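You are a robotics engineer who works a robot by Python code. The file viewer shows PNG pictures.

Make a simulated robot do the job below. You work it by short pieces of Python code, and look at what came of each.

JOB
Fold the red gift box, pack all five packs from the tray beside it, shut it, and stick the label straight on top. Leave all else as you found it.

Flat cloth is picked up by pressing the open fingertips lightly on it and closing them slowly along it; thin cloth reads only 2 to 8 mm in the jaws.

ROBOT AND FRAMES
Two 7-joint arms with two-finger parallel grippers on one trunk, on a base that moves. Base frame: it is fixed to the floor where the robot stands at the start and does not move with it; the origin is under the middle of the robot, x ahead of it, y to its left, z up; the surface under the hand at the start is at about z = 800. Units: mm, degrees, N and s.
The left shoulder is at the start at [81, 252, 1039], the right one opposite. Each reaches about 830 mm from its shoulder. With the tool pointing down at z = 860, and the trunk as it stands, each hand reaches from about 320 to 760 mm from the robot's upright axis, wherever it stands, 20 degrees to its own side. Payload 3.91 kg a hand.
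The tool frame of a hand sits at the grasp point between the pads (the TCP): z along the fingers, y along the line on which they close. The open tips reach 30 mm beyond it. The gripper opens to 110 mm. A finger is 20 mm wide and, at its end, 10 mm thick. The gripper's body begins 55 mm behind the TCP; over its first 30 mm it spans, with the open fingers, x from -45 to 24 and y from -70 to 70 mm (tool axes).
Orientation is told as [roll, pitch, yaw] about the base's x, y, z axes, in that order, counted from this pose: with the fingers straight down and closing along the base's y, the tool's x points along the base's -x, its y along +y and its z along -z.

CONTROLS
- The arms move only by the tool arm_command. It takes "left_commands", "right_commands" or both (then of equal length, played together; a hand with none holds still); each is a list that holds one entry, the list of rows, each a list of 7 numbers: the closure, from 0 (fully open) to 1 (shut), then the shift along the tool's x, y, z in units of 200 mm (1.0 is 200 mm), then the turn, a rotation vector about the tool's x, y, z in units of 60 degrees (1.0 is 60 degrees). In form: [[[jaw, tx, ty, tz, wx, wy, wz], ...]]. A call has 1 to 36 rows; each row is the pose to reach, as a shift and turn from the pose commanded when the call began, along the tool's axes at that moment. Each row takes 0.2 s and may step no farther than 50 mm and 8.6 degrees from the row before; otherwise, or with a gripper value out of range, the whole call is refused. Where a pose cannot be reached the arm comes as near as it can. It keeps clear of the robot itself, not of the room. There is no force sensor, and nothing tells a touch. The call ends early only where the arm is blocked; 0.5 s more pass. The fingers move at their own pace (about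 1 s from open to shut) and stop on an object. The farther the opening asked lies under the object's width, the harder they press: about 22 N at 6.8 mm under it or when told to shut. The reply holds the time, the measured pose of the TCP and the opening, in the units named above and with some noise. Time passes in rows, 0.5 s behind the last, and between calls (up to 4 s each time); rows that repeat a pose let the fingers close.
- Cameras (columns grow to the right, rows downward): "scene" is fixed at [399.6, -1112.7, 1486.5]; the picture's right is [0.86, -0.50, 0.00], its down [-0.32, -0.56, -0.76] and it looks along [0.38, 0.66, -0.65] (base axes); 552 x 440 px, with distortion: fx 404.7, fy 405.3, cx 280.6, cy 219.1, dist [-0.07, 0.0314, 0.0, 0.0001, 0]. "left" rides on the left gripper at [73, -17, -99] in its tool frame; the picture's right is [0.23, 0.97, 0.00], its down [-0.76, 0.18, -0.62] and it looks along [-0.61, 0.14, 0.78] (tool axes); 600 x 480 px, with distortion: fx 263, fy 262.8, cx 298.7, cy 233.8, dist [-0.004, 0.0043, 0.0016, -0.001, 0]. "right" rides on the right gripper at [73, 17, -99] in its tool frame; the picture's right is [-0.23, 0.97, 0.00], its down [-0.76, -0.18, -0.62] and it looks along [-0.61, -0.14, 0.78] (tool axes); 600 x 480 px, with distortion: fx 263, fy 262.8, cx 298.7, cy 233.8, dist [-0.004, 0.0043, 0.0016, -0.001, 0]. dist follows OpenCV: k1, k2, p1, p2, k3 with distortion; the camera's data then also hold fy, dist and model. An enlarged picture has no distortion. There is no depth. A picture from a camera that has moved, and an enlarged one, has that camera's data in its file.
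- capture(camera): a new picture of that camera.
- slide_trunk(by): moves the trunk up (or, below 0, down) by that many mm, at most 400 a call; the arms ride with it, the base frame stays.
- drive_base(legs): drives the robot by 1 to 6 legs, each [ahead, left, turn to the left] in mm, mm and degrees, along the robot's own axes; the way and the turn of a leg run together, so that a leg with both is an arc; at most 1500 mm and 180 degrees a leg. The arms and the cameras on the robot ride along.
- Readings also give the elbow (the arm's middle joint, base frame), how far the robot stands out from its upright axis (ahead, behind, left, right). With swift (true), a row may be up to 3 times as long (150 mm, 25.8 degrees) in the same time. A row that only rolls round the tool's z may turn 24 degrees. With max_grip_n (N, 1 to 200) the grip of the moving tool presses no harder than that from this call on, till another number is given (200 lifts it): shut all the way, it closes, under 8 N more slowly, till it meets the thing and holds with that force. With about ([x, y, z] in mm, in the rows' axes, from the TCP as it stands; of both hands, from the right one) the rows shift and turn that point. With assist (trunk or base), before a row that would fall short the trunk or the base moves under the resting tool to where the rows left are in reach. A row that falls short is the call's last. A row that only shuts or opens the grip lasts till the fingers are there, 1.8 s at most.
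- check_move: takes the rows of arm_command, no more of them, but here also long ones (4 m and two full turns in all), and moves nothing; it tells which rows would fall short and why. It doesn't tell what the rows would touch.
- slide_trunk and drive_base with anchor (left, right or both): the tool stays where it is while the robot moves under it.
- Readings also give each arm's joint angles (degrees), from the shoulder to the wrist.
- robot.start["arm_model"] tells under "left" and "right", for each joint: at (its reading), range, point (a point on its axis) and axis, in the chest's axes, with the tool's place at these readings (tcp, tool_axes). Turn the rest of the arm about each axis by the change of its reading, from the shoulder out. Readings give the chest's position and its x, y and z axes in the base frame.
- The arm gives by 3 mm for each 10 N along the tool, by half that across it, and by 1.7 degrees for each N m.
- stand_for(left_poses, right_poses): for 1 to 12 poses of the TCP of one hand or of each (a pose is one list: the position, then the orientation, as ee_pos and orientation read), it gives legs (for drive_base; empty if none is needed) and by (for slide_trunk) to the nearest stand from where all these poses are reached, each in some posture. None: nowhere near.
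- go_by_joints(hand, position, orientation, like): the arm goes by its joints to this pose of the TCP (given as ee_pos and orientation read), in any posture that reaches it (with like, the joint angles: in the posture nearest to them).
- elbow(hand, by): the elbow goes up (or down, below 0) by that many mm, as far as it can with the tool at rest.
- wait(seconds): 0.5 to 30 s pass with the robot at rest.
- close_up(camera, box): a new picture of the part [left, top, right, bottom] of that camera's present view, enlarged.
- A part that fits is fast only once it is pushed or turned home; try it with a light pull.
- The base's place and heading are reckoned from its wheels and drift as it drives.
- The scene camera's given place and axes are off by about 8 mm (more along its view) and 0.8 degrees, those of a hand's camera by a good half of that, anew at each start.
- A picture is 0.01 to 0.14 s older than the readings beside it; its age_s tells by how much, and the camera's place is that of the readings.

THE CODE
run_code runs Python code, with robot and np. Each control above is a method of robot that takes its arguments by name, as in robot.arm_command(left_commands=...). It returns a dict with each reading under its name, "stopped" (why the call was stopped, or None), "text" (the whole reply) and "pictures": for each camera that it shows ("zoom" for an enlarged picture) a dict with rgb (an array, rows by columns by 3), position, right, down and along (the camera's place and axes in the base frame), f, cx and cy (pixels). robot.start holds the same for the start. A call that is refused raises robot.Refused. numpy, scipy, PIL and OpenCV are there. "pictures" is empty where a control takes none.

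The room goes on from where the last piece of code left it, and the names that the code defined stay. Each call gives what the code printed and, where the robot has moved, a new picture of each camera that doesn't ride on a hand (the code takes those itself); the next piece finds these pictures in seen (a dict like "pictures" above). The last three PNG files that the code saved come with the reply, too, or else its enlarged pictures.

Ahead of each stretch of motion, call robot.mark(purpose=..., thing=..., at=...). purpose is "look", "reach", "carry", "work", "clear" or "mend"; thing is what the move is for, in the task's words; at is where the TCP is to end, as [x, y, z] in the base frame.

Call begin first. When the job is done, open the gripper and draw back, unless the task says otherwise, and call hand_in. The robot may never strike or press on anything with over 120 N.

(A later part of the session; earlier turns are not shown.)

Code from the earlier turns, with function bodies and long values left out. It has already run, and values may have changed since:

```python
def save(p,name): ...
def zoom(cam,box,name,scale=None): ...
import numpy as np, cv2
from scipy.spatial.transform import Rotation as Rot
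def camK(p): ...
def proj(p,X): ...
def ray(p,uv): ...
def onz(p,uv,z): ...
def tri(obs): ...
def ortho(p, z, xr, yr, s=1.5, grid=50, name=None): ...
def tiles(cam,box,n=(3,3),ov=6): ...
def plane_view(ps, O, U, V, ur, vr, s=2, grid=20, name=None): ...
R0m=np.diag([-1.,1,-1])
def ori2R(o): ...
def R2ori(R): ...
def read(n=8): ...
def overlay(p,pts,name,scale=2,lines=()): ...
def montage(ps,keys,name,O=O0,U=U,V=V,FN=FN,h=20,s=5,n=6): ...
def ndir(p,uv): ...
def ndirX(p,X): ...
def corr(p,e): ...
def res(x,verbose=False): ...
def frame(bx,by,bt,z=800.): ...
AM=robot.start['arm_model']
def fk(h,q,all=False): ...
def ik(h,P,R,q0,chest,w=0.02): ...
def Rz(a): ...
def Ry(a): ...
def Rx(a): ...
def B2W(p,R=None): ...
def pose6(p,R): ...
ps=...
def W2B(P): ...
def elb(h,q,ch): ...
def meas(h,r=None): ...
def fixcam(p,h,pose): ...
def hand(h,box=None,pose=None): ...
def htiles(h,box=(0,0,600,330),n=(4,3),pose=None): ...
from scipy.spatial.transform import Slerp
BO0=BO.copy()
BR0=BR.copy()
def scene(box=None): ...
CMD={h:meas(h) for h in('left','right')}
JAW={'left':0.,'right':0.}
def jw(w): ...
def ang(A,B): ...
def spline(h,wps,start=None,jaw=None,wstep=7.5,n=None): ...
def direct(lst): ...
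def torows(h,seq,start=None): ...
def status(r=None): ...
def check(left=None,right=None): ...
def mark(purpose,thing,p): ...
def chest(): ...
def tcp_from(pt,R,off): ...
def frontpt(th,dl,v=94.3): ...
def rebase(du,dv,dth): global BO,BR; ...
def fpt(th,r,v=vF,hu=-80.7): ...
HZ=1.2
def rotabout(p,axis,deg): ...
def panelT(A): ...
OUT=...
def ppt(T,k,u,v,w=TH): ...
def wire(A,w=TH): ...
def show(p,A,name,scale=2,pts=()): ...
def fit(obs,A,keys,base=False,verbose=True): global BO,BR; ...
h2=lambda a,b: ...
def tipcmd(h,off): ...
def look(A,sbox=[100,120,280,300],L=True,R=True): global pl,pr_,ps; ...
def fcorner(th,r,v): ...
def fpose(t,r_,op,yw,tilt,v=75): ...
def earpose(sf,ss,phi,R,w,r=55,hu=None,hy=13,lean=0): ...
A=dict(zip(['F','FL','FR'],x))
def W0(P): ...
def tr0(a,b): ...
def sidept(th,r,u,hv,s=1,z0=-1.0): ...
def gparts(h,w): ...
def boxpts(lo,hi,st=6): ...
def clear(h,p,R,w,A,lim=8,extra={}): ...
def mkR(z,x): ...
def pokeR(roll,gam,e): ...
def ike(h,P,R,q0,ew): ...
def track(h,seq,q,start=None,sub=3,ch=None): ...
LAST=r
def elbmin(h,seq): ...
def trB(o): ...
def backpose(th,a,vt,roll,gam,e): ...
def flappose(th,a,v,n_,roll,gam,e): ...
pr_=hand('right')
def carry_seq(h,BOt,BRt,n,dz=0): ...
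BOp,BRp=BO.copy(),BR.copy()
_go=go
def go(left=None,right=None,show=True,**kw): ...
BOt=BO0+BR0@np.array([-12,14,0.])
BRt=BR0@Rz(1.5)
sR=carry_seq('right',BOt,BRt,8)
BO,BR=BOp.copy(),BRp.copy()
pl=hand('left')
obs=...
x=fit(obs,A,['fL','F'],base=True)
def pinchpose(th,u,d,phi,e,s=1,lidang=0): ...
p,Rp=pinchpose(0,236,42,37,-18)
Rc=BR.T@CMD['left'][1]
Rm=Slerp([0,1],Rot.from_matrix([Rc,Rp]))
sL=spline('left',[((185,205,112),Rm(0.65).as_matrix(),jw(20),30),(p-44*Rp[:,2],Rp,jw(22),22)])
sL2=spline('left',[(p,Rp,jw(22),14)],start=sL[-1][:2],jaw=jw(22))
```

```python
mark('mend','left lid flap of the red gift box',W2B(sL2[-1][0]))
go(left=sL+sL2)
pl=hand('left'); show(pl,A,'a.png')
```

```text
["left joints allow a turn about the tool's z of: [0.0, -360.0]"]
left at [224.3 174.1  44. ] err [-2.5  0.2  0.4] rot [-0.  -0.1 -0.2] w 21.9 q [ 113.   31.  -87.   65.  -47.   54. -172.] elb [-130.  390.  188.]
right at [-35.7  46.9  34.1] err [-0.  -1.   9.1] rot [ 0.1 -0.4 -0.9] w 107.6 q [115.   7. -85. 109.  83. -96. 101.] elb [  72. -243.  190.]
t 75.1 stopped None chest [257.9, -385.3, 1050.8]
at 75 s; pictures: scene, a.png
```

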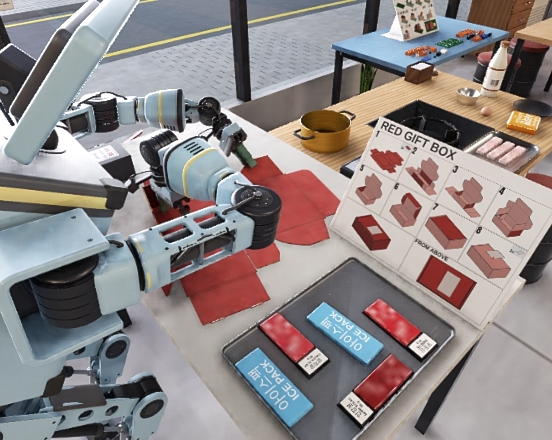

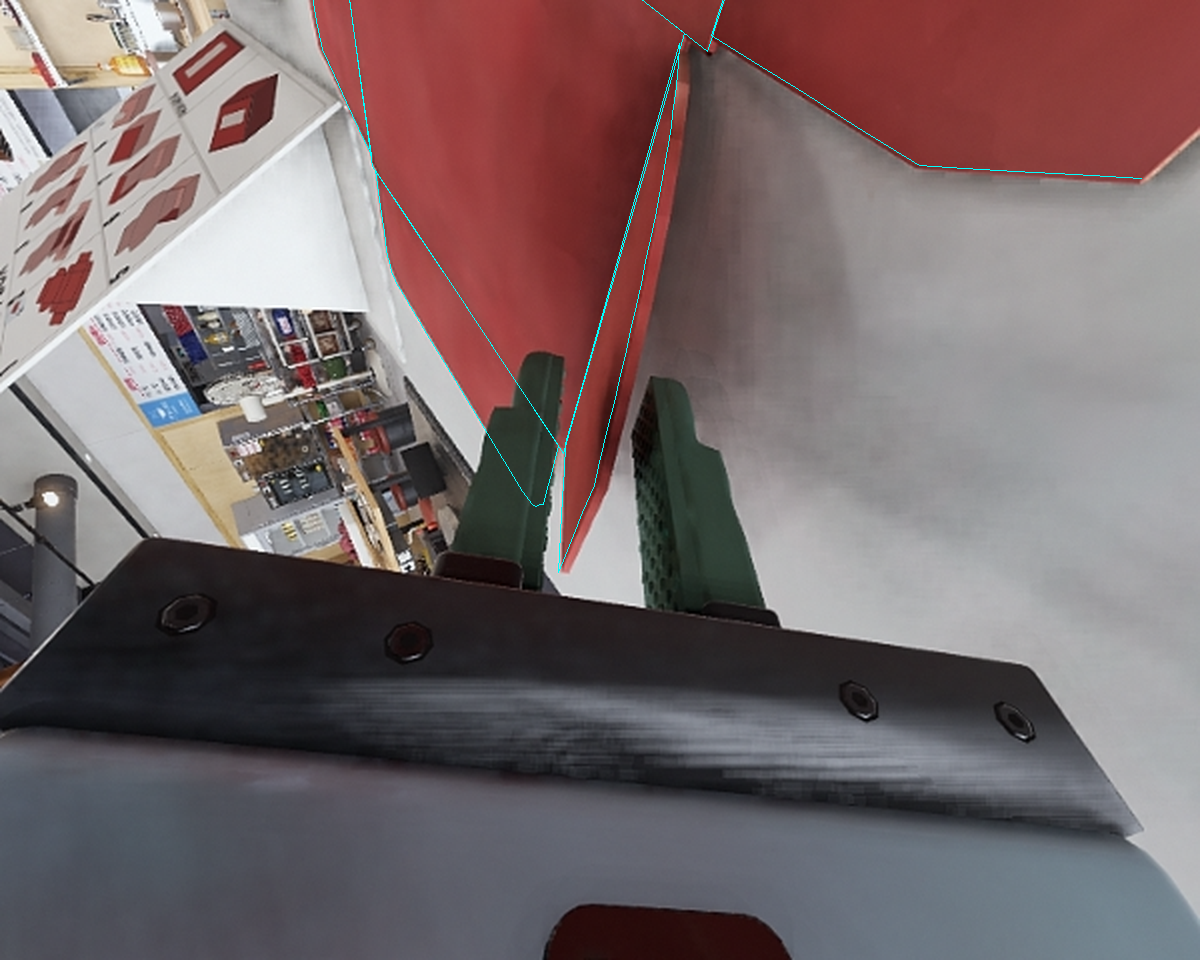

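```python
import inspect, time
status()
print(A)
```

```text
left at [224.3 174.1  44. ] err [-2.5  0.2  0.4] rot [-0.  -0.1 -0.2] w 21.9 q [ 113.   31.  -87.   65.  -47.   54. -172.] elb [-130.  390.  188.]
right at [-35.7  46.9  34.1] err [-0.  -1.   9.1] rot [ 0.1 -0.4 -0.9] w 107.6 q [115.   7. -85. 109.  83. -96. 101.] elb [  72. -243.  190.]
t 75.1 stopped None chest [257.9, -385.3, 1050.8]
{'F': np.float64(83.28587886383038), 'FL': 88, 'FR': np.float64(-37.97527741299478), 'fL': 36, 'B': 0, 'lid': 0, 'fR': 0}
at 75 s; pictures: none, as the robot has not moved
```

```python
look(A,sbox=[80,100,320,300])
print(BO,BO0, HZ)
```

```text
[ 594.12 -329.38  800.  ] [ 612.56 -317.35  800.  ] 1.2
at 75 s; pictures: a.png, b.png, c.png
```

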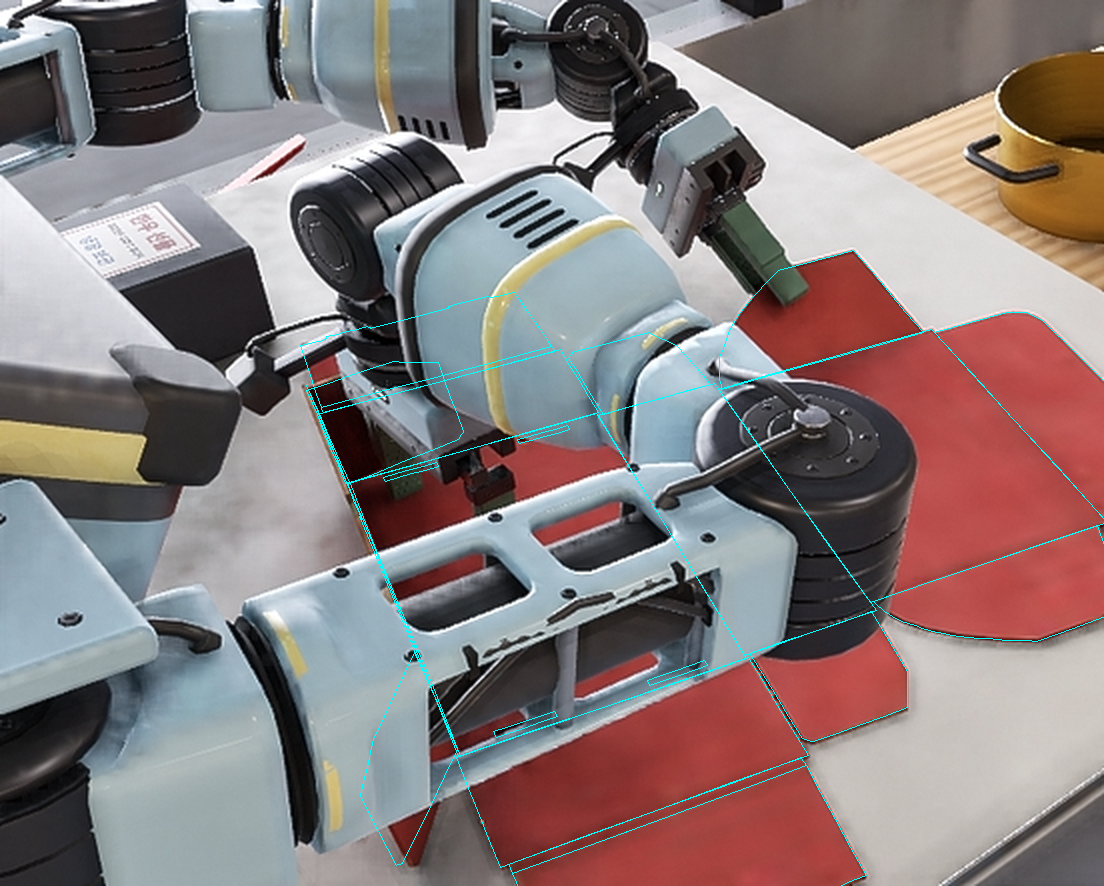

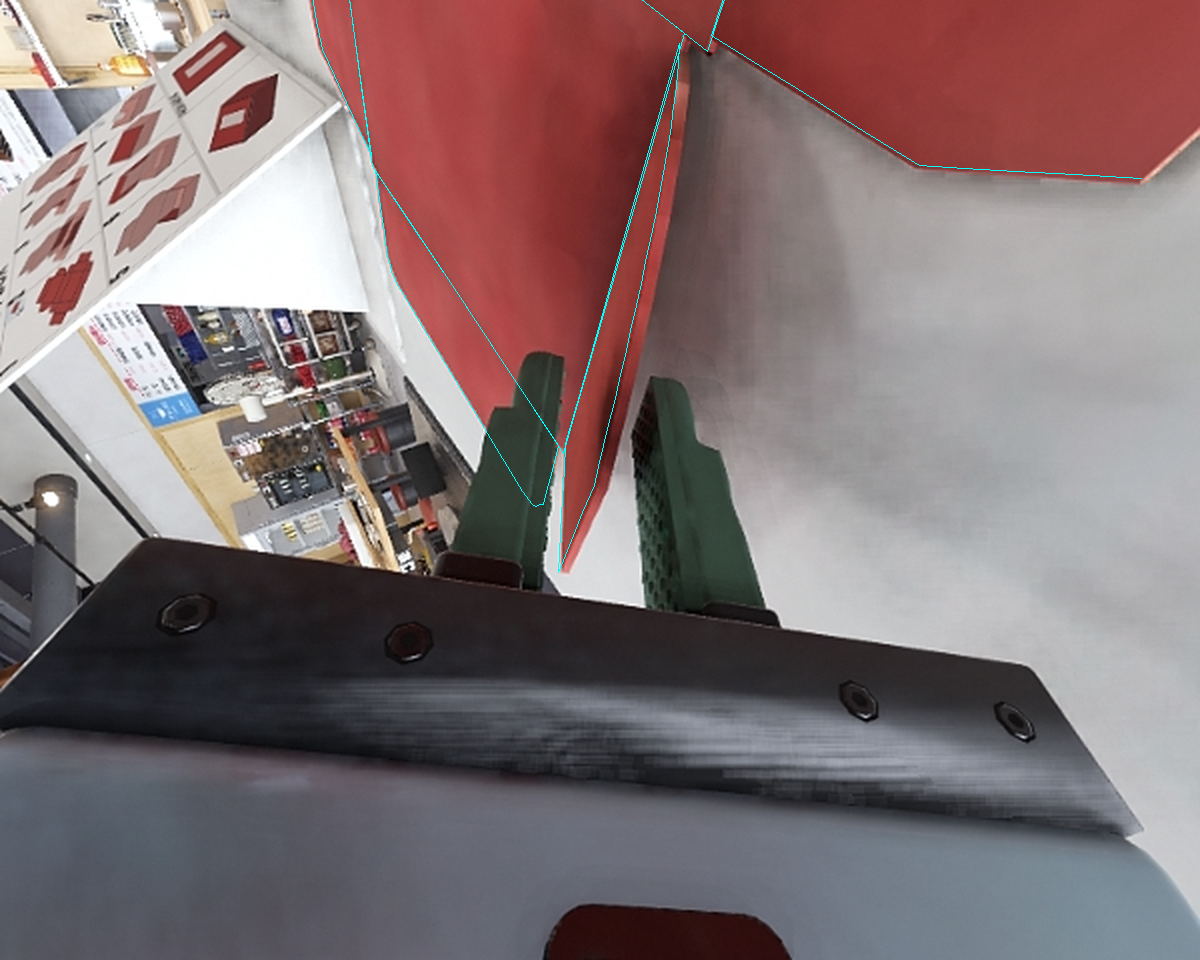

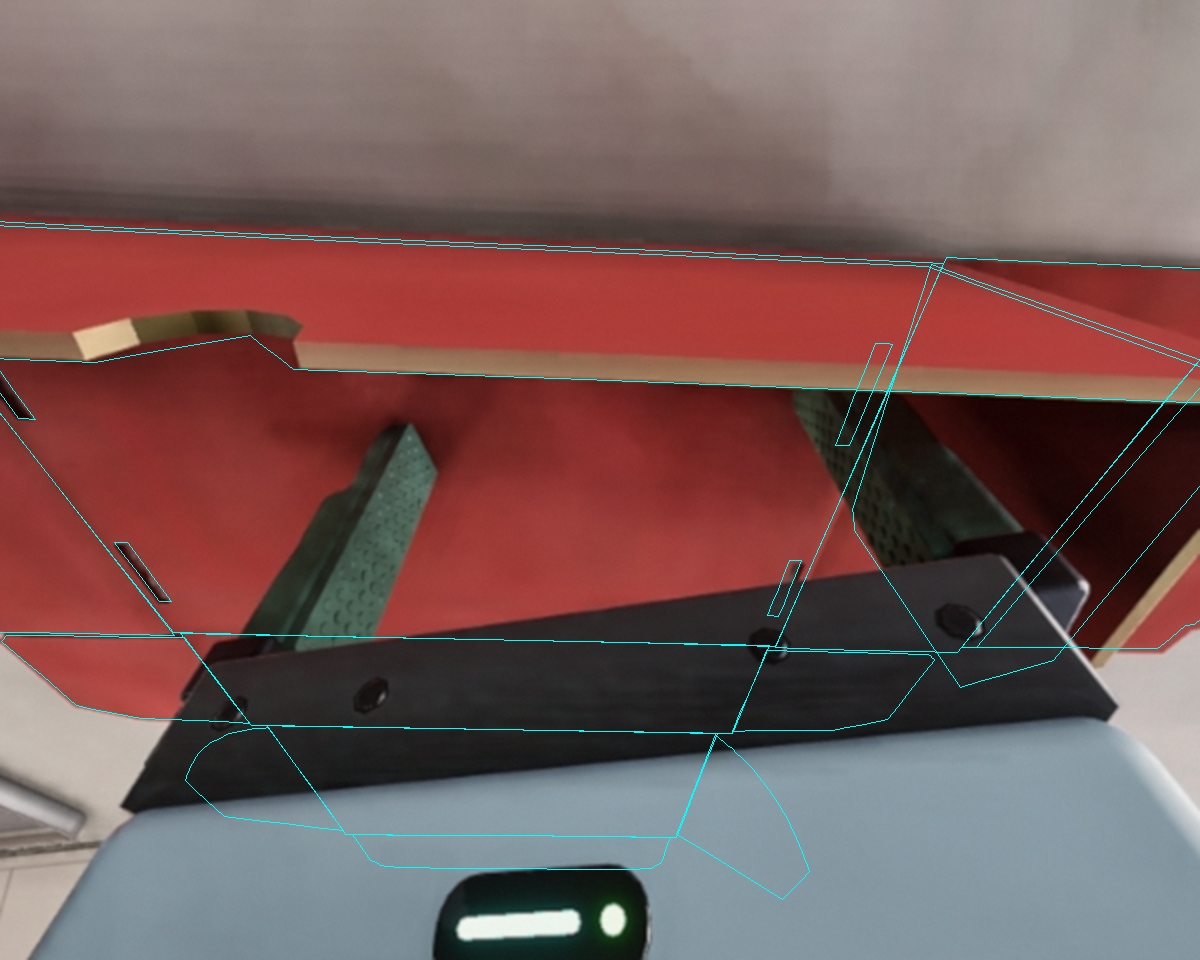

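```python
BOt=BO0+BR0@np.array([-12,14,0.]); BRt=BR0@Rz(1.5)
seqL=carry_seq('left',BOt,BRt,12)
check(left=seqL); elbmin('left',seqL)
# right hand: ride with the blank while hovering
PR,RR=CMD['right']; print(W2B(PR), (BRt.T@(PR-BOt)).round(1))
Rt=BRt.T@RR; print(np.degrees(Rot.from_matrix(Rt@R0m.T).as_rotvec()).round(1))
sl=Slerp([0,1],Rot.from_matrix([BR,BRt]))
Pend=BOt+BRt@np.array([-30,32,42.])
for t in np.linspace(0,1,7):
    s=t*t*(3-2*t); Rb=sl(s).as_matrix(); Ob=BO+(BOt-BO)*s
    P=PR+(Pend-PR)*s; P[2]=842
    p=Rb.T@(P-Ob); print(round(t,2),p.round(0),clear('right',p,Rb.T@RR,110,A,lim=10))
```

```text
every row is in reach
elbow min w 188.0 end [-217.  461.  203.] q min [ 113.   31.  -92.   64.  -53.   38. -172.] max [ 115.   50.  -87.   87.  -47.   53. -157.]
[-35.72  47.92  25.  ] [-30.  34.  25.]
[ 0.  0. -0.]
0.0 [-36.  48.  42.] {'tip/base': 9.6, 'fing/FL': 2.9, 'clamp/FL': 5.4}
0.17 [-35.  47.  42.] {'tip/base': 9.6, 'fing/FL': 3.8, 'clamp/FL': 6.4}
0.33 [-33.  44.  42.] {'tip/base': 9.6, 'fing/FL': 6.6, 'clamp/FL': 9.3}
0.5 [-31.  40.  42.] {'tip/base': 9.6}
0.67 [-30.  36.  42.] {'tip/base': 9.6}
0.83 [-30.  33.  42.] {'tip/base': 9.6}
1.0 [-30.  32.  42.] {'tip/base': 9.6}
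at 75 s; pictures: scene
```

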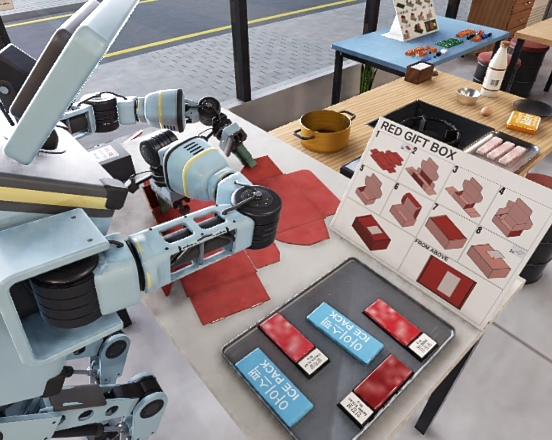

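```python
mark('mend','red gift box',BR.T@(seqL[-1][0]-BO))
PL,RL=CMD['left']
up=PR.copy(); up[2]=842
JAW['left']=1.0
seqL=carry_seq('left',BOt,BRt,11)
L=[(PL,RL,1.0)]*3+seqL
Rr=[(PR+(up-PR)*0.2,RR,0.),(PR+(up-PR)*0.6,RR,0.),(up,RR,0.)]
for t in np.arange(1,12)/11:
    s=t*t*(3-2*t); Rr.append((up+(Pend-up)*s,RR,0.))
r=go(left=L,right=Rr)
BO,BR=BOt.copy(),BRt.copy()
status()
look(A,sbox=[100,120,350,330])
```

```text
["left joints allow a turn about the tool's z of: [20.0, -360.0]", "right joints allow a turn about the tool's z of: [70.0, -270.0]"]
left at [172.3 255.   44.2] err [0.4 1.3 0.6] rot [ 0.1 -0.  -0.1] w 2.1 q [ 116.   51.  -93.   87.  -53.   37. -157.] elb [-217.  463.  203.]
right at [-36.5  45.6  43.1] err [-1.3 -0.4  1.1] rot [ 0.  -0.1  0.2] w 108.2 q [116.   7. -84. 110.  85. -98. 100.] elb [  73. -242.  194.]
t 78.2 stopped None chest [259.1, -383.0, 1048.1]
left at [227.4 175.1  44.2] err [0.7 1.1 0.6] rot [ 0.1 -0.1 -0.1] w 2.1 q [ 116.   51.  -93.   87.  -53.   37. -157.] elb [-88. 483. 203.]
right at [-31.3  32.   43.1] err [-1.3  0.   1.1] rot [ 0.  -0.1  0.2] w 108.2 q [116.   7. -84. 110.  85. -98. 100.] elb [  -6. -275.  194.]
t 78.2 stopped None chest [259.1, -383.0, 1048.1]
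at 78 s; pictures: scene, a.png, b.png, c.png
```

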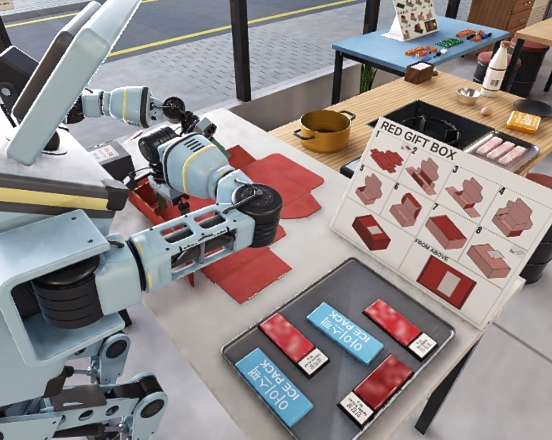

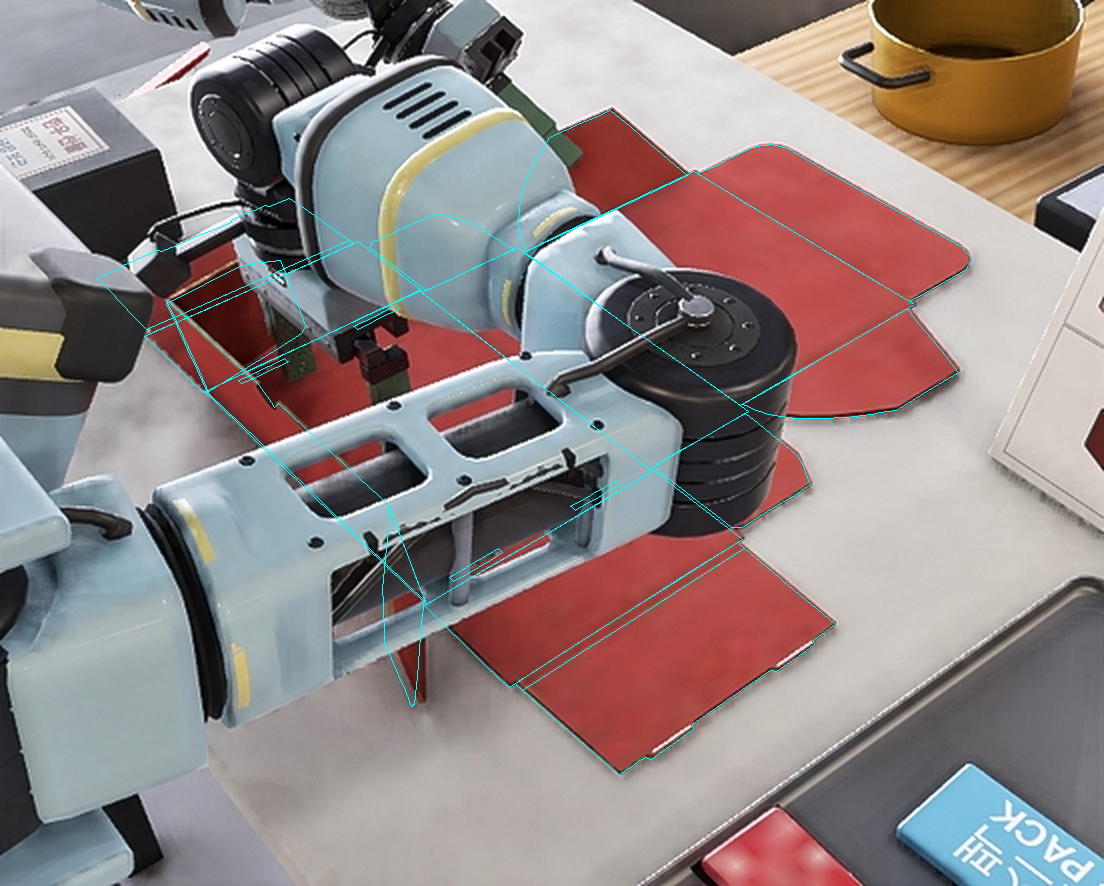

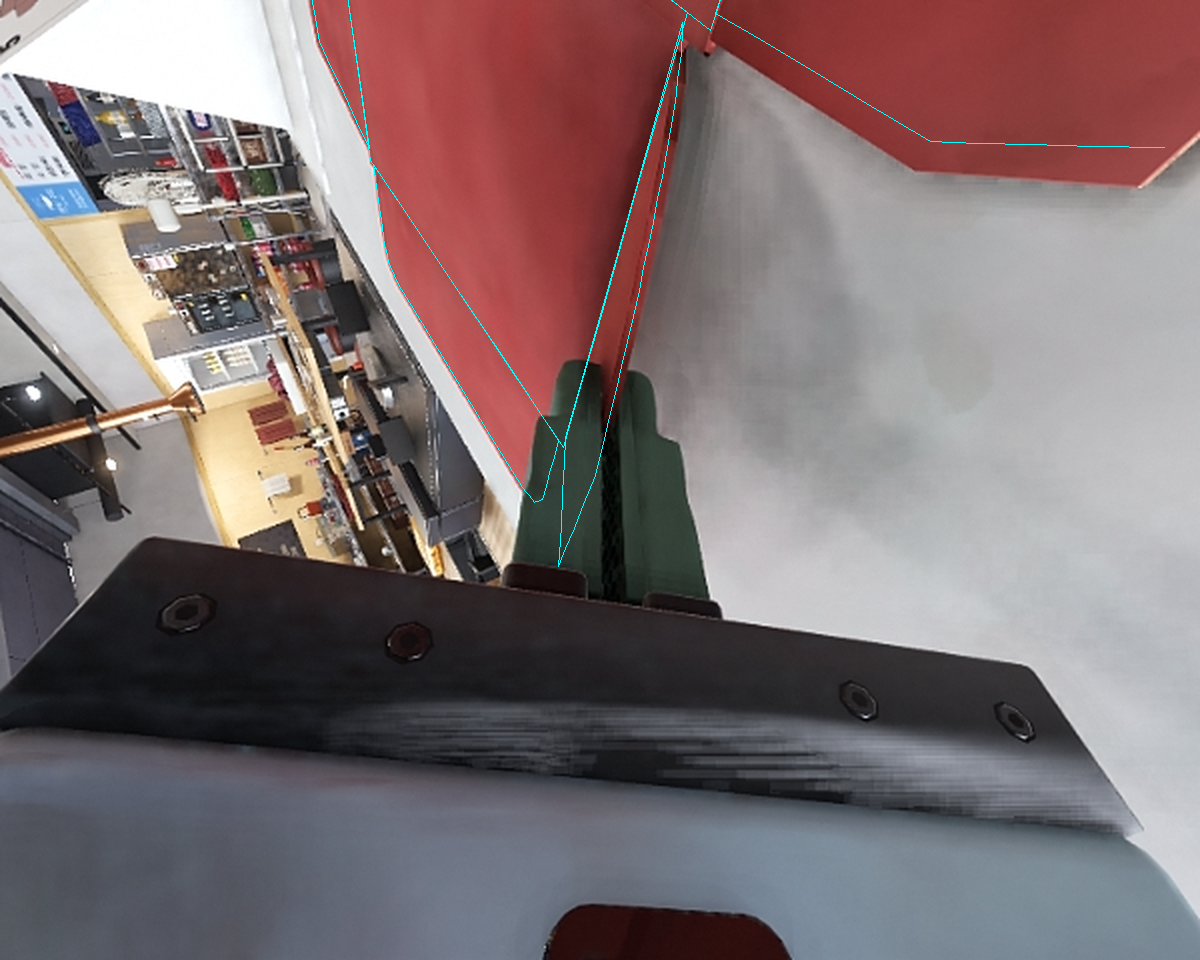

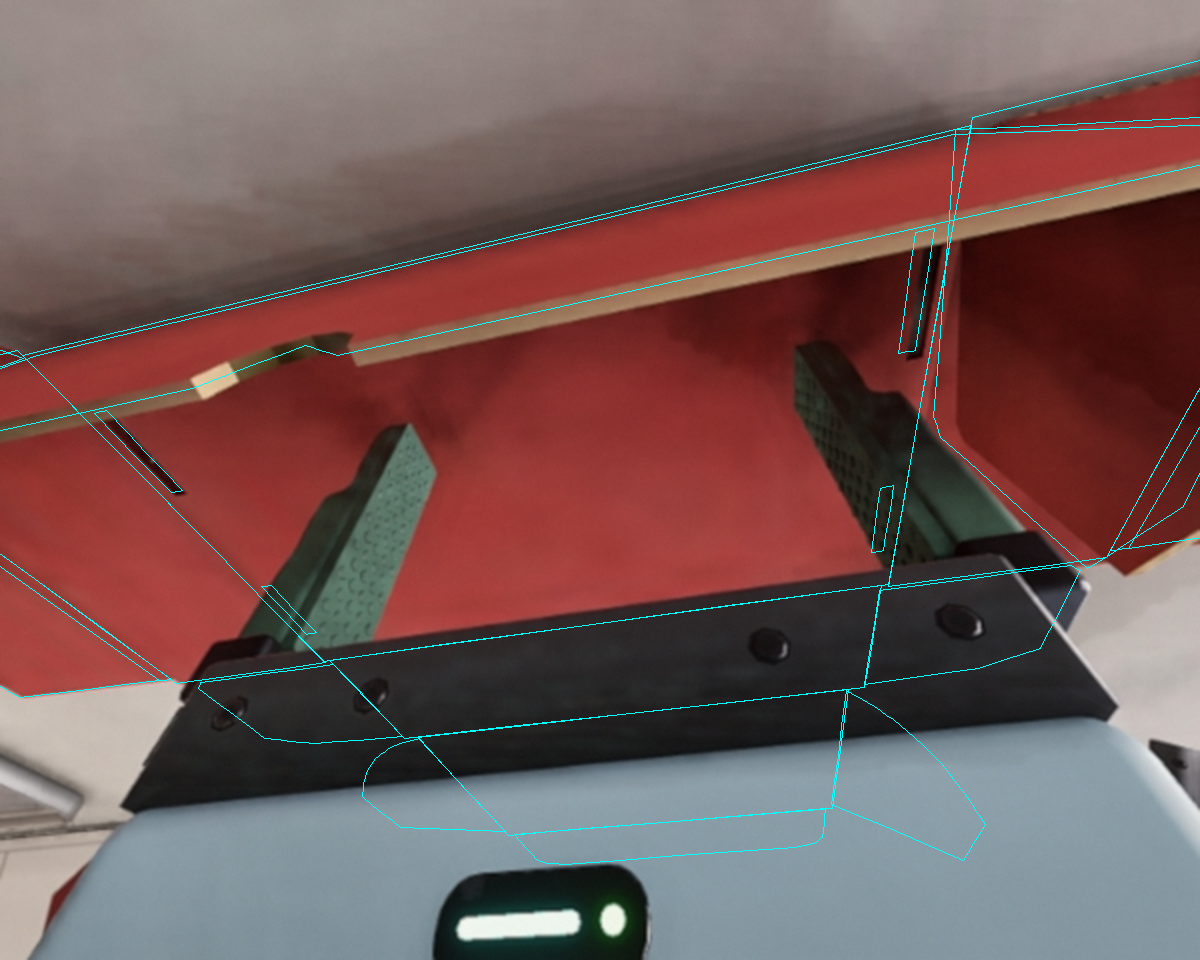

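```python
def Mom(t): return t if t<26.5 else 26.5+0.365*(t-26.5)
def hookpose(th,lid,u,d,phi,e,dl,op):
    T=panelT(dict(B=th,lid=lid,fL=phi))['fL']; Rf=T[:3,:3]; e_=np.radians(e)
    z=Rf@np.array([-np.sin(e_),-np.cos(e_),0]); x=Rf@np.array([-np.cos(e_),np.sin(e_),0]); R=mkR(z,x)@Rz(-dl)
    n=Rf[:,2]; cs=[np.array([sx,op/2,30.]) for sx in(-10,10)]; h=np.array([n@(R@c) for c in cs]); w=np.exp((h-h.max())/1.5); c=(np.array(cs)*w[:,None]).sum(0)/w.sum()
    return tcp_from((T@[u,117.6+d,0,1])[:3],R,c),R
q=LAST['left_joint angles']
HK=[]
for th,dl,op,d,phi,e in [(6,5,14,40,38,-18),(14,14,24,36,39,-16),(24,25,36,33,41,-13),(36,34,46,31,43,-10),(48,42,56,30,44,-7),(59,48,64,30,45,-4),(68,52,70,30,45,-2)]:
    lid=0.47*Mom(th)-2; p,R=hookpose(th,lid,238,d,phi,e,dl,op); HK.append((th,lid,phi,p,R,op))
    qq,ep,er=ike('left',*B2W(p,R),q,205)
    print(th,round(lid),p.round(0),'z',R[:,2].round(2),'x',R[:,0].round(2),qq.round(0),round(ep,1),round(er,1),clear('left',p,R,op,dict(A,B=th,lid=lid,fL=phi),lim=10)); q=qq
```

```text
6 1 [228. 170.  65.] z [ 0.38 -0.75 -0.54] x [-0.93 -0.3  -0.23] [ 116.   52.  -90.   91.  -60.   34. -149.] 0.0 0.0 {'tip/fL': -0.4, 'fing/fL': -0.4}
14 5 [219. 165.  92.] z [ 0.45 -0.75 -0.49] x [-0.89 -0.36 -0.28] [ 115.   55.  -87.   98.  -70.   29. -139.] 0.0 0.0 {'tip/fL': -0.2, 'fing/fL': -0.2}
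24 9 [198. 160. 124.] z [ 0.54 -0.74 -0.41] x [-0.84 -0.43 -0.33] [ 113.   59.  -83.  108.  -87.   24. -120.] 0.0 0.0 {'tip/fL': -0.0, 'fing/fL': -0.0}
36 12 [169. 156. 152.] z [ 0.62 -0.72 -0.32] x [-0.78 -0.49 -0.4 ] [ 112.   63.  -80.  118. -112.   22.  -97.] 0.0 0.0 {'tip/fL': -0.0, 'fing/fL': -0.0}
48 14 [135. 154. 173.] z [ 0.67 -0.71 -0.21] x [-0.71 -0.53 -0.46] [ 110.   67.  -78.  128. -139.   20.  -73.] 0.0 0.0 {'tip/fL': 0.0, 'fing/fL': 0.0}
59 16 [ 99. 152. 185.] z [ 0.7  -0.71 -0.11] x [-0.65 -0.56 -0.52] [ 104.   71.  -75.  136. -163.   22.  -54.] 0.0 0.0 {'tip/fL': -0.0, 'fing/fL': 0.0}
68 18 [ 68. 152. 188.] z [ 0.71 -0.71 -0.02] x [-0.59 -0.57 -0.57] [  72.   68.  -43.  142. -163.   24.  -66.] 0.1 0.1 {'tip/fL': 0.0, 'fing/fL': 0.0}
at 78 s; pictures: none, as the robot has not moved
```

```python
print(AM['left']['range'])
def hk(rows):
    out=[]
    for th,dl,op,d,phi,e in rows:
        lid=0.47*Mom(th)-2; p,R=hookpose(th,lid,238,d,phi,e,dl,op); out.append((th,lid,phi,p,R,op))
    return out
for name,rows in dict(
 a=[(6,3,10,40,38,-14),(14,9,18,36,39,-8),(24,17,28,33,41,0),(36,26,38,31,43,8),(48,33,46,30,44,15),(59,39,52,30,45,21),(68,43,58,30,45,25)],
 b=[(6,5,12,40,38,-14),(14,13,22,36,39,-8),(24,23,34,33,41,0),(36,33,44,31,43,8),(48,42,54,30,44,15),(59,49,62,30,45,21),(68,54,68,30,45,25)]).items():
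    H=hk(rows); seq=spline('left',[(p,R,jw(op),30) for th,lid,phi,p,R,op in H]); print(name,len(seq))
    for t in track('left',seq,LAST['left_joint angles'],sub=1): print('  ',t[0].round(0),t[1].round(0))
    for th,lid,phi,p,R,op in H: print(th,p.round(0),R[:,2].round(2),clear('left',p,R,op,dict(A,B=th,lid=lid,fL=phi),lim=14))
```

```text
[[-66.0, 170.0], [-23.0, 147.0], [-147.0, 147.0], [2.0, 144.0], [-164.0, 164.0], [-115.0, 115.0], [-172.0, 172.0]]
a 8
   [ 119.   51.  -93.   89.  -54.   38. -156.] [-88. 485. 215.]
   [ 122.   52.  -93.   93.  -56.   36. -154.] [-94. 492. 228.]
   [ 126.   54.  -95.   99.  -61.   35. -148.] [-102.  500.  245.]
   [ 132.   56.  -98.  105.  -68.   33. -139.] [-113.  508.  263.]
   [ 138.   59. -102.  113.  -77.   31. -129.] [-126.  516.  279.]
   [ 143.   61. -105.  120.  -89.   30. -116.] [-141.  525.  291.]
   [ 147.   63. -107.  128. -104.   31. -101.] [-156.  533.  297.]
   [ 147.   66. -106.  137. -119.   34.  -87.] [-168.  541.  292.]
6 [228. 171.  64.] [ 0.31 -0.76 -0.56] {'tip/fL': -0.3, 'fing/fL': -0.3}
14 [221. 166.  91.] [ 0.33 -0.77 -0.55] {'tip/fL': -0.3, 'fing/fL': -0.3}
24 [203. 159. 123.] [ 0.36 -0.75 -0.55] {'tip/fL': 0.0, 'fing/fL': 0.0}
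36 [176. 152. 153.] [ 0.41 -0.72 -0.55] {'tip/fL': -0.0, 'fing/fL': 0.1}
48 [143. 147. 174.] [ 0.47 -0.69 -0.54] {'tip/fL': 0.0, 'fing/fL': -0.0}
59 [109. 144. 187.] [ 0.55 -0.66 -0.52] {'tip/fL': 0.0, 'fing/fL': 0.1}
68 [ 79. 141. 192.] [ 0.61 -0.64 -0.47] {'tip/fL': 0.0, 'fing/fL': 0.1}
b 8
   [ 119.   50.  -93.   88.  -53.   38. -154.] [-87. 484. 216.]
   [ 122.   52.  -94.   92.  -55.   36. -150.] [-92. 491. 230.]
   [ 127.   54.  -96.   98.  -59.   35. -143.] [-101.  498.  247.]
   [ 133.   56. -100.  105.  -66.   33. -133.] [-111.  506.  266.]
   [ 139.   58. -103.  112.  -75.   30. -122.] [-125.  514.  284.]
   [ 145.   60. -107.  119.  -87.   29. -108.] [-140.  522.  298.]
   [ 150.   62. -109.  127. -102.   30.  -91.] [-154.  530.  306.]
   [ 150.   65. -109.  136. -118.   33.  -77.] [-168.  539.  301.]
6 [230. 170.  65.] [ 0.31 -0.76 -0.56] {'tip/fL': -0.4, 'fing/fL': -0.4}
14 [223. 165.  93.] [ 0.33 -0.77 -0.55] {'tip/fL': -0.2, 'fing/fL': -0.2}
24 [205. 158. 125.] [ 0.36 -0.75 -0.55] {'tip/fL': 0.3, 'fing/fL': 0.3}
36 [178. 152. 155.] [ 0.41 -0.72 -0.55] {'tip/fL': -0.0, 'fing/fL': 0.1}
48 [146. 147. 178.] [ 0.47 -0.69 -0.54] {'tip/fL': 0.0, 'fing/fL': -0.0}
59 [113. 143. 192.] [ 0.55 -0.66 -0.52] {'tip/fL': 0.0, 'fing/fL': 0.1}
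68 [ 83. 141. 197.] [ 0.61 -0.64 -0.47] {'tip/fL': 0.0, 'fing/fL': 0.1}
at 78 s; pictures: none, as the robot has not moved
```

```python
def armcloud(h,p,R,w,elbow=None):
    pts=[]
    for nm,*b in gparts(h,w):
        g=np.array(np.meshgrid(*[np.linspace(a,c,max(2,int((c-a)/8)+1)) for a,c in b])).reshape(3,-1).T
        pts.append(np.array(p)+g@R.T)
    return np.vstack(pts)
H=hk([(6,3,10,40,38,-14),(14,9,18,36,39,-8),(24,17,28,33,41,0),(36,26,38,31,43,8),(48,33,46,30,44,15),(59,39,52,30,45,21),(70,44,58,30,45,25)])
RC=armcloud('right',[-30,32,33],R0m,110)
for th,lid,phi,p,R,op in H[-3:]: print(clear('left',p,R,op,dict(A,B=th,lid=lid,fL=phi),lim=50,extra={'R':RC}))
mark('work','red gift box',H[-1][3])
seq=spline('left',[(p,R,jw(op),22) for th,lid,phi,p,R,op in H])
PL,RL=CMD['left']
Rr=direct([([-30,32,31],R0m,0.),([-30,32,21],R0m,0.)])
r=go(left=[(PL,RL,1.0)]*2+seq,right=Rr)
A.update(B=70,lid=18,fL=45)
look(A,sbox=[100,80,350,300])
```

```text
{'tip/lid': 27.1, 'tip/fL': 0.0, 'fing/fL': -0.0, 'fing/lid': 49.6, 'clamp/fL': 25.4, 'body/fL': 30.2, 'block/fL': 33.2}
{'tip/lid': 26.6, 'tip/fL': 0.0, 'tip/tuck': 45.3, 'fing/lid': 43.6, 'fing/fL': 0.1, 'clamp/fL': 22.9, 'body/fL': 26.3, 'body/R': 47.6, 'block/fL': 30.4}
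{'tip/lid': 22.5, 'tip/fL': 0.0, 'tip/tuck': 38.3, 'tip/R': 40.9, 'fing/lid': 38.6, 'fing/fL': 0.1, 'fing/tuck': 45.4, 'fing/R': 34.8, 'clamp/fL': 21.1, 'clamp/R': 42.6, 'body/fL': 24.0, 'body/R': 37.4, 'block/fL': 29.9}
["left joints allow a turn about the tool's z of: [100.0, -270.0]", "right joints allow a turn about the tool's z of: [70.0, -270.0]"]
left at [ 70.8 140.8 191.9] err [-1.5 -0.1  0.2] rot [-0.  -0.1 -0.2] w 58.6 q [ 142.   68. -103.  139. -124.   34.  -85.] elb [-172.  545.  281.]
right at [-30.5  32.3  31.6] err [-0.5  0.3 10.6] rot [ 0.  -0.4  0.1] w 108.1 q [115.   7. -85. 109.  83. -97. 100.] elb [  -7. -273.  188.]
t 81.3 stopped None chest [256.9, -385.1, 1050.3]
at 81 s; pictures: scene, a.png, b.png, c.png
```

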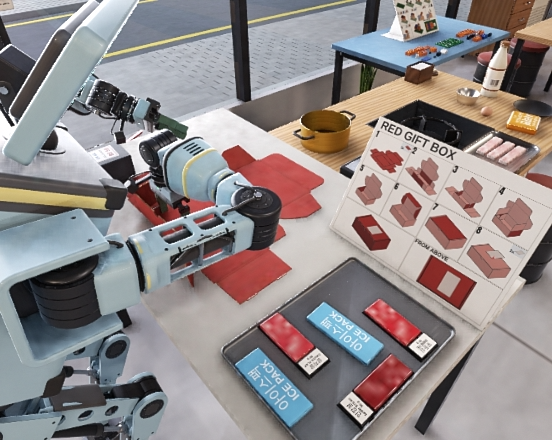

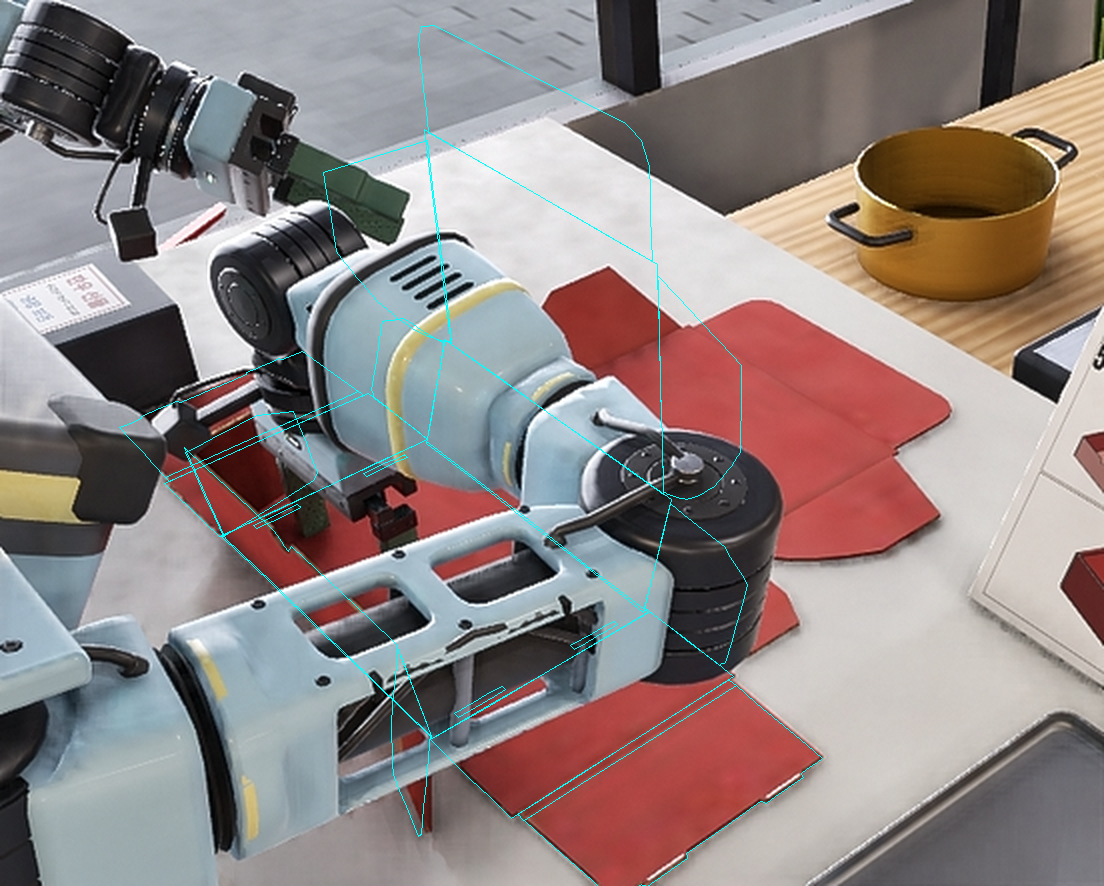

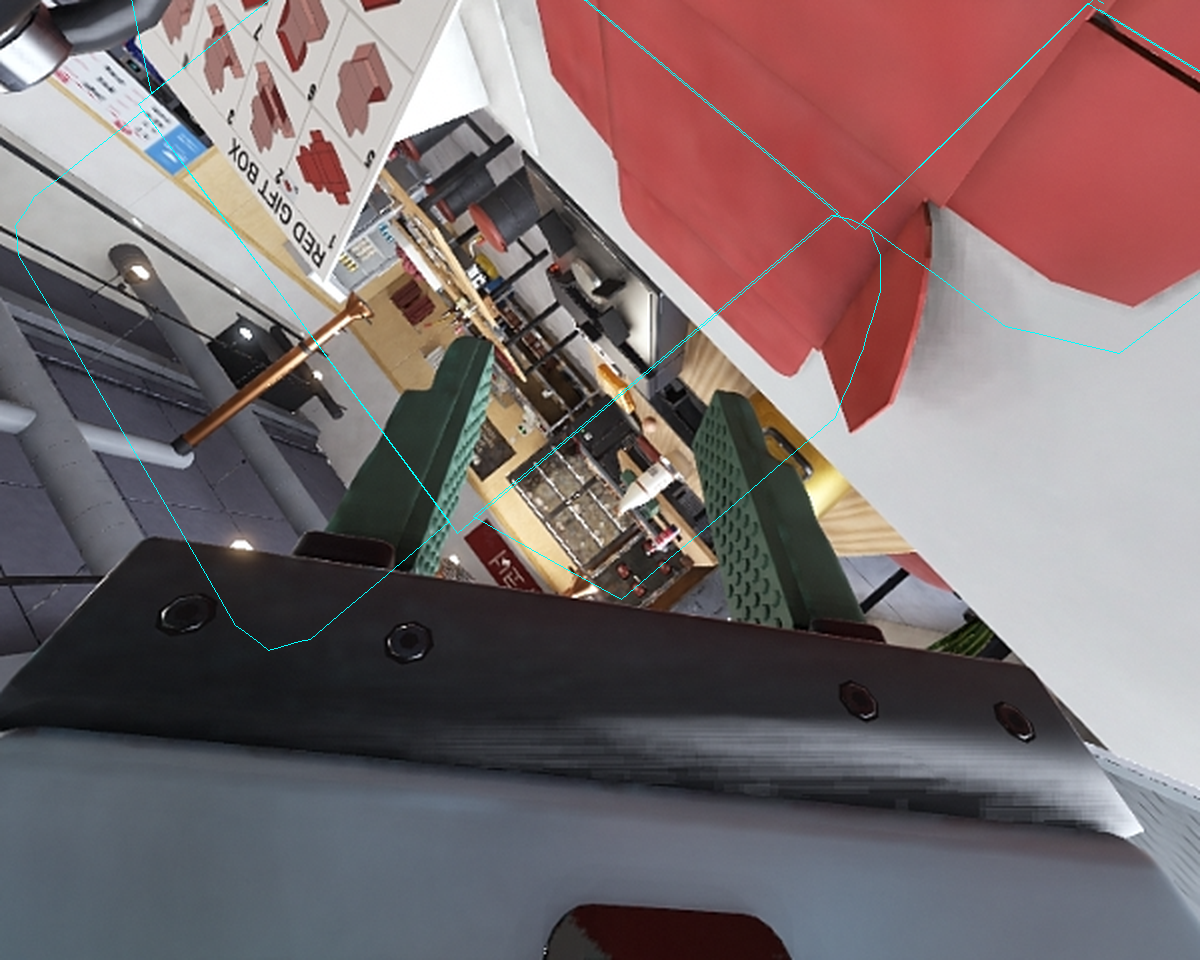

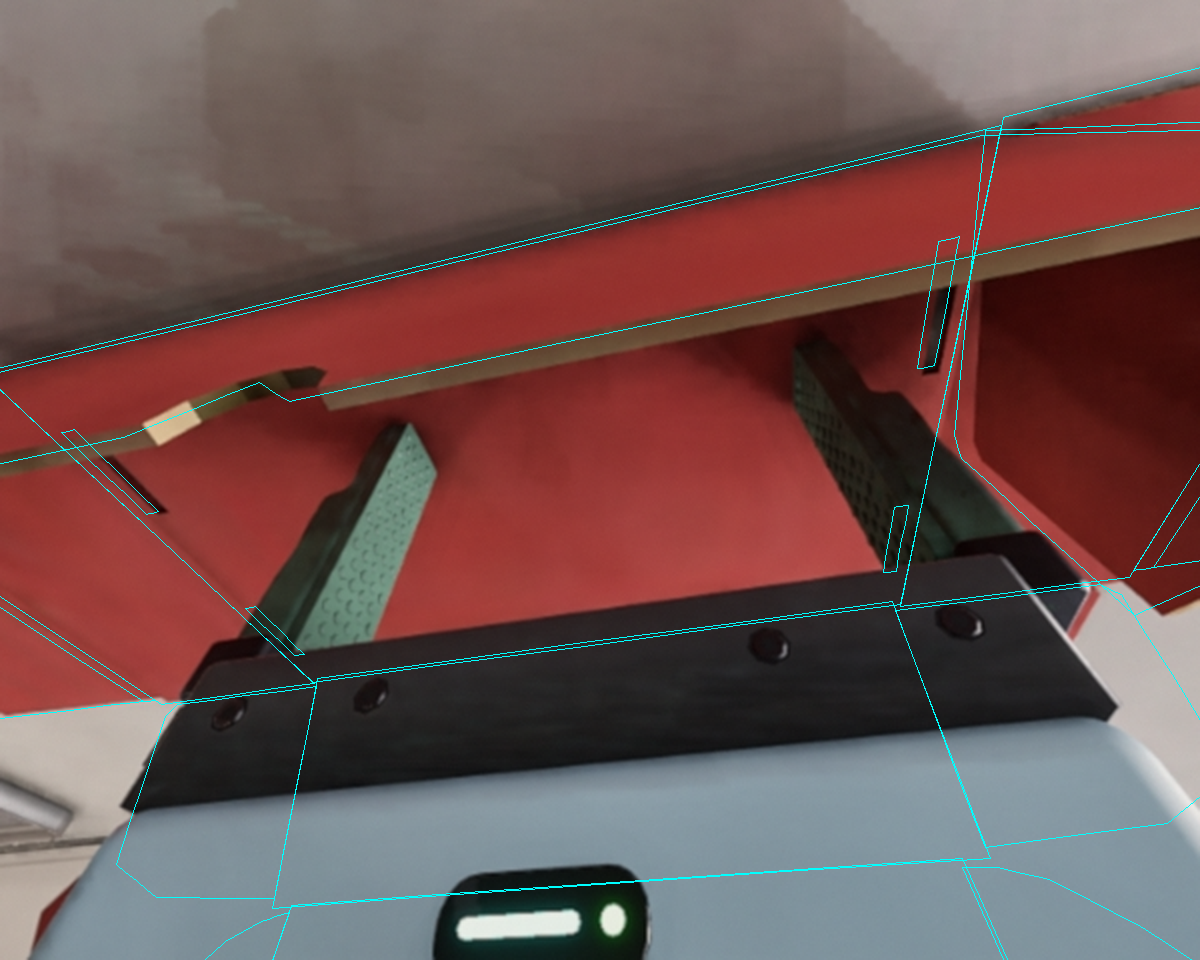

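```python
for k in OUT: print(k,np.round(OUT[k],1).tolist())
obs=[(ps,h2(939,518),'fR',290.6,-189),(ps,h2(885,550),'fR',233,-189),(ps,h2(610,267),'fL',290.6,189),(ps,h2(822,758),'iR',76,-295.7),(ps,h2(800,625),'BR',137,-202.7),
     (pl,h2(852,432),'fL',290.6,189),(pl,h2(822,350),'lid',323,117.6),(pl,h2(945,207),'B',162.6,125.3)]
x=fit(obs,dict(A,B=8,lid=0,fL=45),['B','lid','fL'],base=True)
show(pl,dict(A,B=x[0],lid=x[1],fL=x[2]),'b.png'); show(ps,dict(A,B=x[0],lid=x[1],fL=x[2]),'a.png')
```

```text
base [[[-81.5, -128.5], [81.5, -128.5], [81.5, 128.5], [-81.5, 128.5]], [[26.3, 119.6], [60.2, 119.6], [60.2, 124.2], [26.3, 124.2]], [[26.3, -119.6], [60.2, -119.6], [60.2, -124.2], [26.3, -124.2]], [[-26.3, 119.6], [-60.2, 119.6], [-60.2, 124.2], [-26.3, 124.2]], [[-26.3, -119.6], [-60.2, -119.6], [-60.2, -124.2], [-26.3, -124.2]]]
F [[[-81.5, -125.6], [-162.6, -125.6], [-162.6, -10.5], [-152.0, 0.0], [-162.6, 10.5], [-162.6, 125.6], [-81.5, 125.6]]]
B [[[81.5, -125.6], [163.0, -125.6], [163.0, 125.6], [81.5, 125.6]]]
lid [[[163.0, -117.6], [323.0, -117.6], [323.0, 117.6], [163.0, 117.6]]]
tuck [[[323, -113], [380, -113], [393, -107], [398, -93], [398, 93], [393, 107], [380, 113], [323, 113]]]
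FL [[[-85.0, 125.3], [-85.0, 198.0], [-89.5, 202.7], [-144.8, 202.7], [-157.0, 178.0], [-160.3, 125.3]]]
BL [[[85.0, 125.3], [85.0, 198.0], [89.5, 202.7], [144.8, 202.7], [157.0, 178.0], [160.3, 125.3]]]
fL [[[165.0, 117.6], [167.0, 128.0], [172.0, 140.0], [183.0, 154.0], [196.0, 166.0], [214.0, 178.0], [233.0, 189.0], [290.6, 189.0], [316.0, 117.6]]]
L [[[-83.0, 128.5], [-83.0, 210.0], [83.0, 210.0], [83.0, 128.5]]]
sL [[[-79.0, 210.0], [-79.0, 216.5], [79.0, 216.5], [79.0, 210.0]]]
iL [[[-79.0, 216.5], [-76.0, 295.7], [-59.0, 295.7], [-57.5, 298.7], [-29.0, 298.7], [-27.5, 295.7], [27.5, 295.7], [29.0, 298.7], [57.5, 298.7], [59.0, 295.7], [76.0, 295.7], [79.0, 216.5]]]
FR [[[-85.0, -125.3], [-85.0, -198.0], [-89.5, -202.7], [-144.8, -202.7], [-157.0, -178.0], [-160.3, -125.3]]]
BR [[[85.0, -125.3], [85.0, -198.0], [89.5, -202.7], [144.8, -202.7], [157.0, -178.0], [160.3, -125.3]]]
fR [[[165.0, -117.6], [167.0, -128.0], [172.0, -140.0], [183.0, -154.0], [196.0, -166.0], [214.0, -178.0], [233.0, -189.0], [290.6, -189.0], [316.0, -117.6]]]
R [[[-83.0, -128.5], [-83.0, -210.0], [83.0, -210.0], [83.0, -128.5]]]
sR [[[-79.0, -210.0], [-79.0, -216.5], [79.0, -216.5], [79.0, -210.0]]]
iR [[[-79.0, -216.5], [-76.0, -295.7], [-59.0, -295.7], [-57.5, -298.7], [-29.0, -298.7], [-27.5, -295.7], [27.5, -295.7], [29.0, -298.7], [57.5, -298.7], [59.0, -295.7], [76.0, -295.7], [79.0, -216.5]]]
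{'B': np.float64(-0.5), 'lid': np.float64(-0.6), 'fL': np.float64(37.2)} base [2.14 0.25 0.4 ] res mm [ 1.3 -0.5 -1.4  1.8 -0.4  1.5  2.9 -2.3 -4.4  1.5 -0.7  0.4  0.5  1.3 -1.8  0. ]
at 81 s; pictures: b.png, a.png
```

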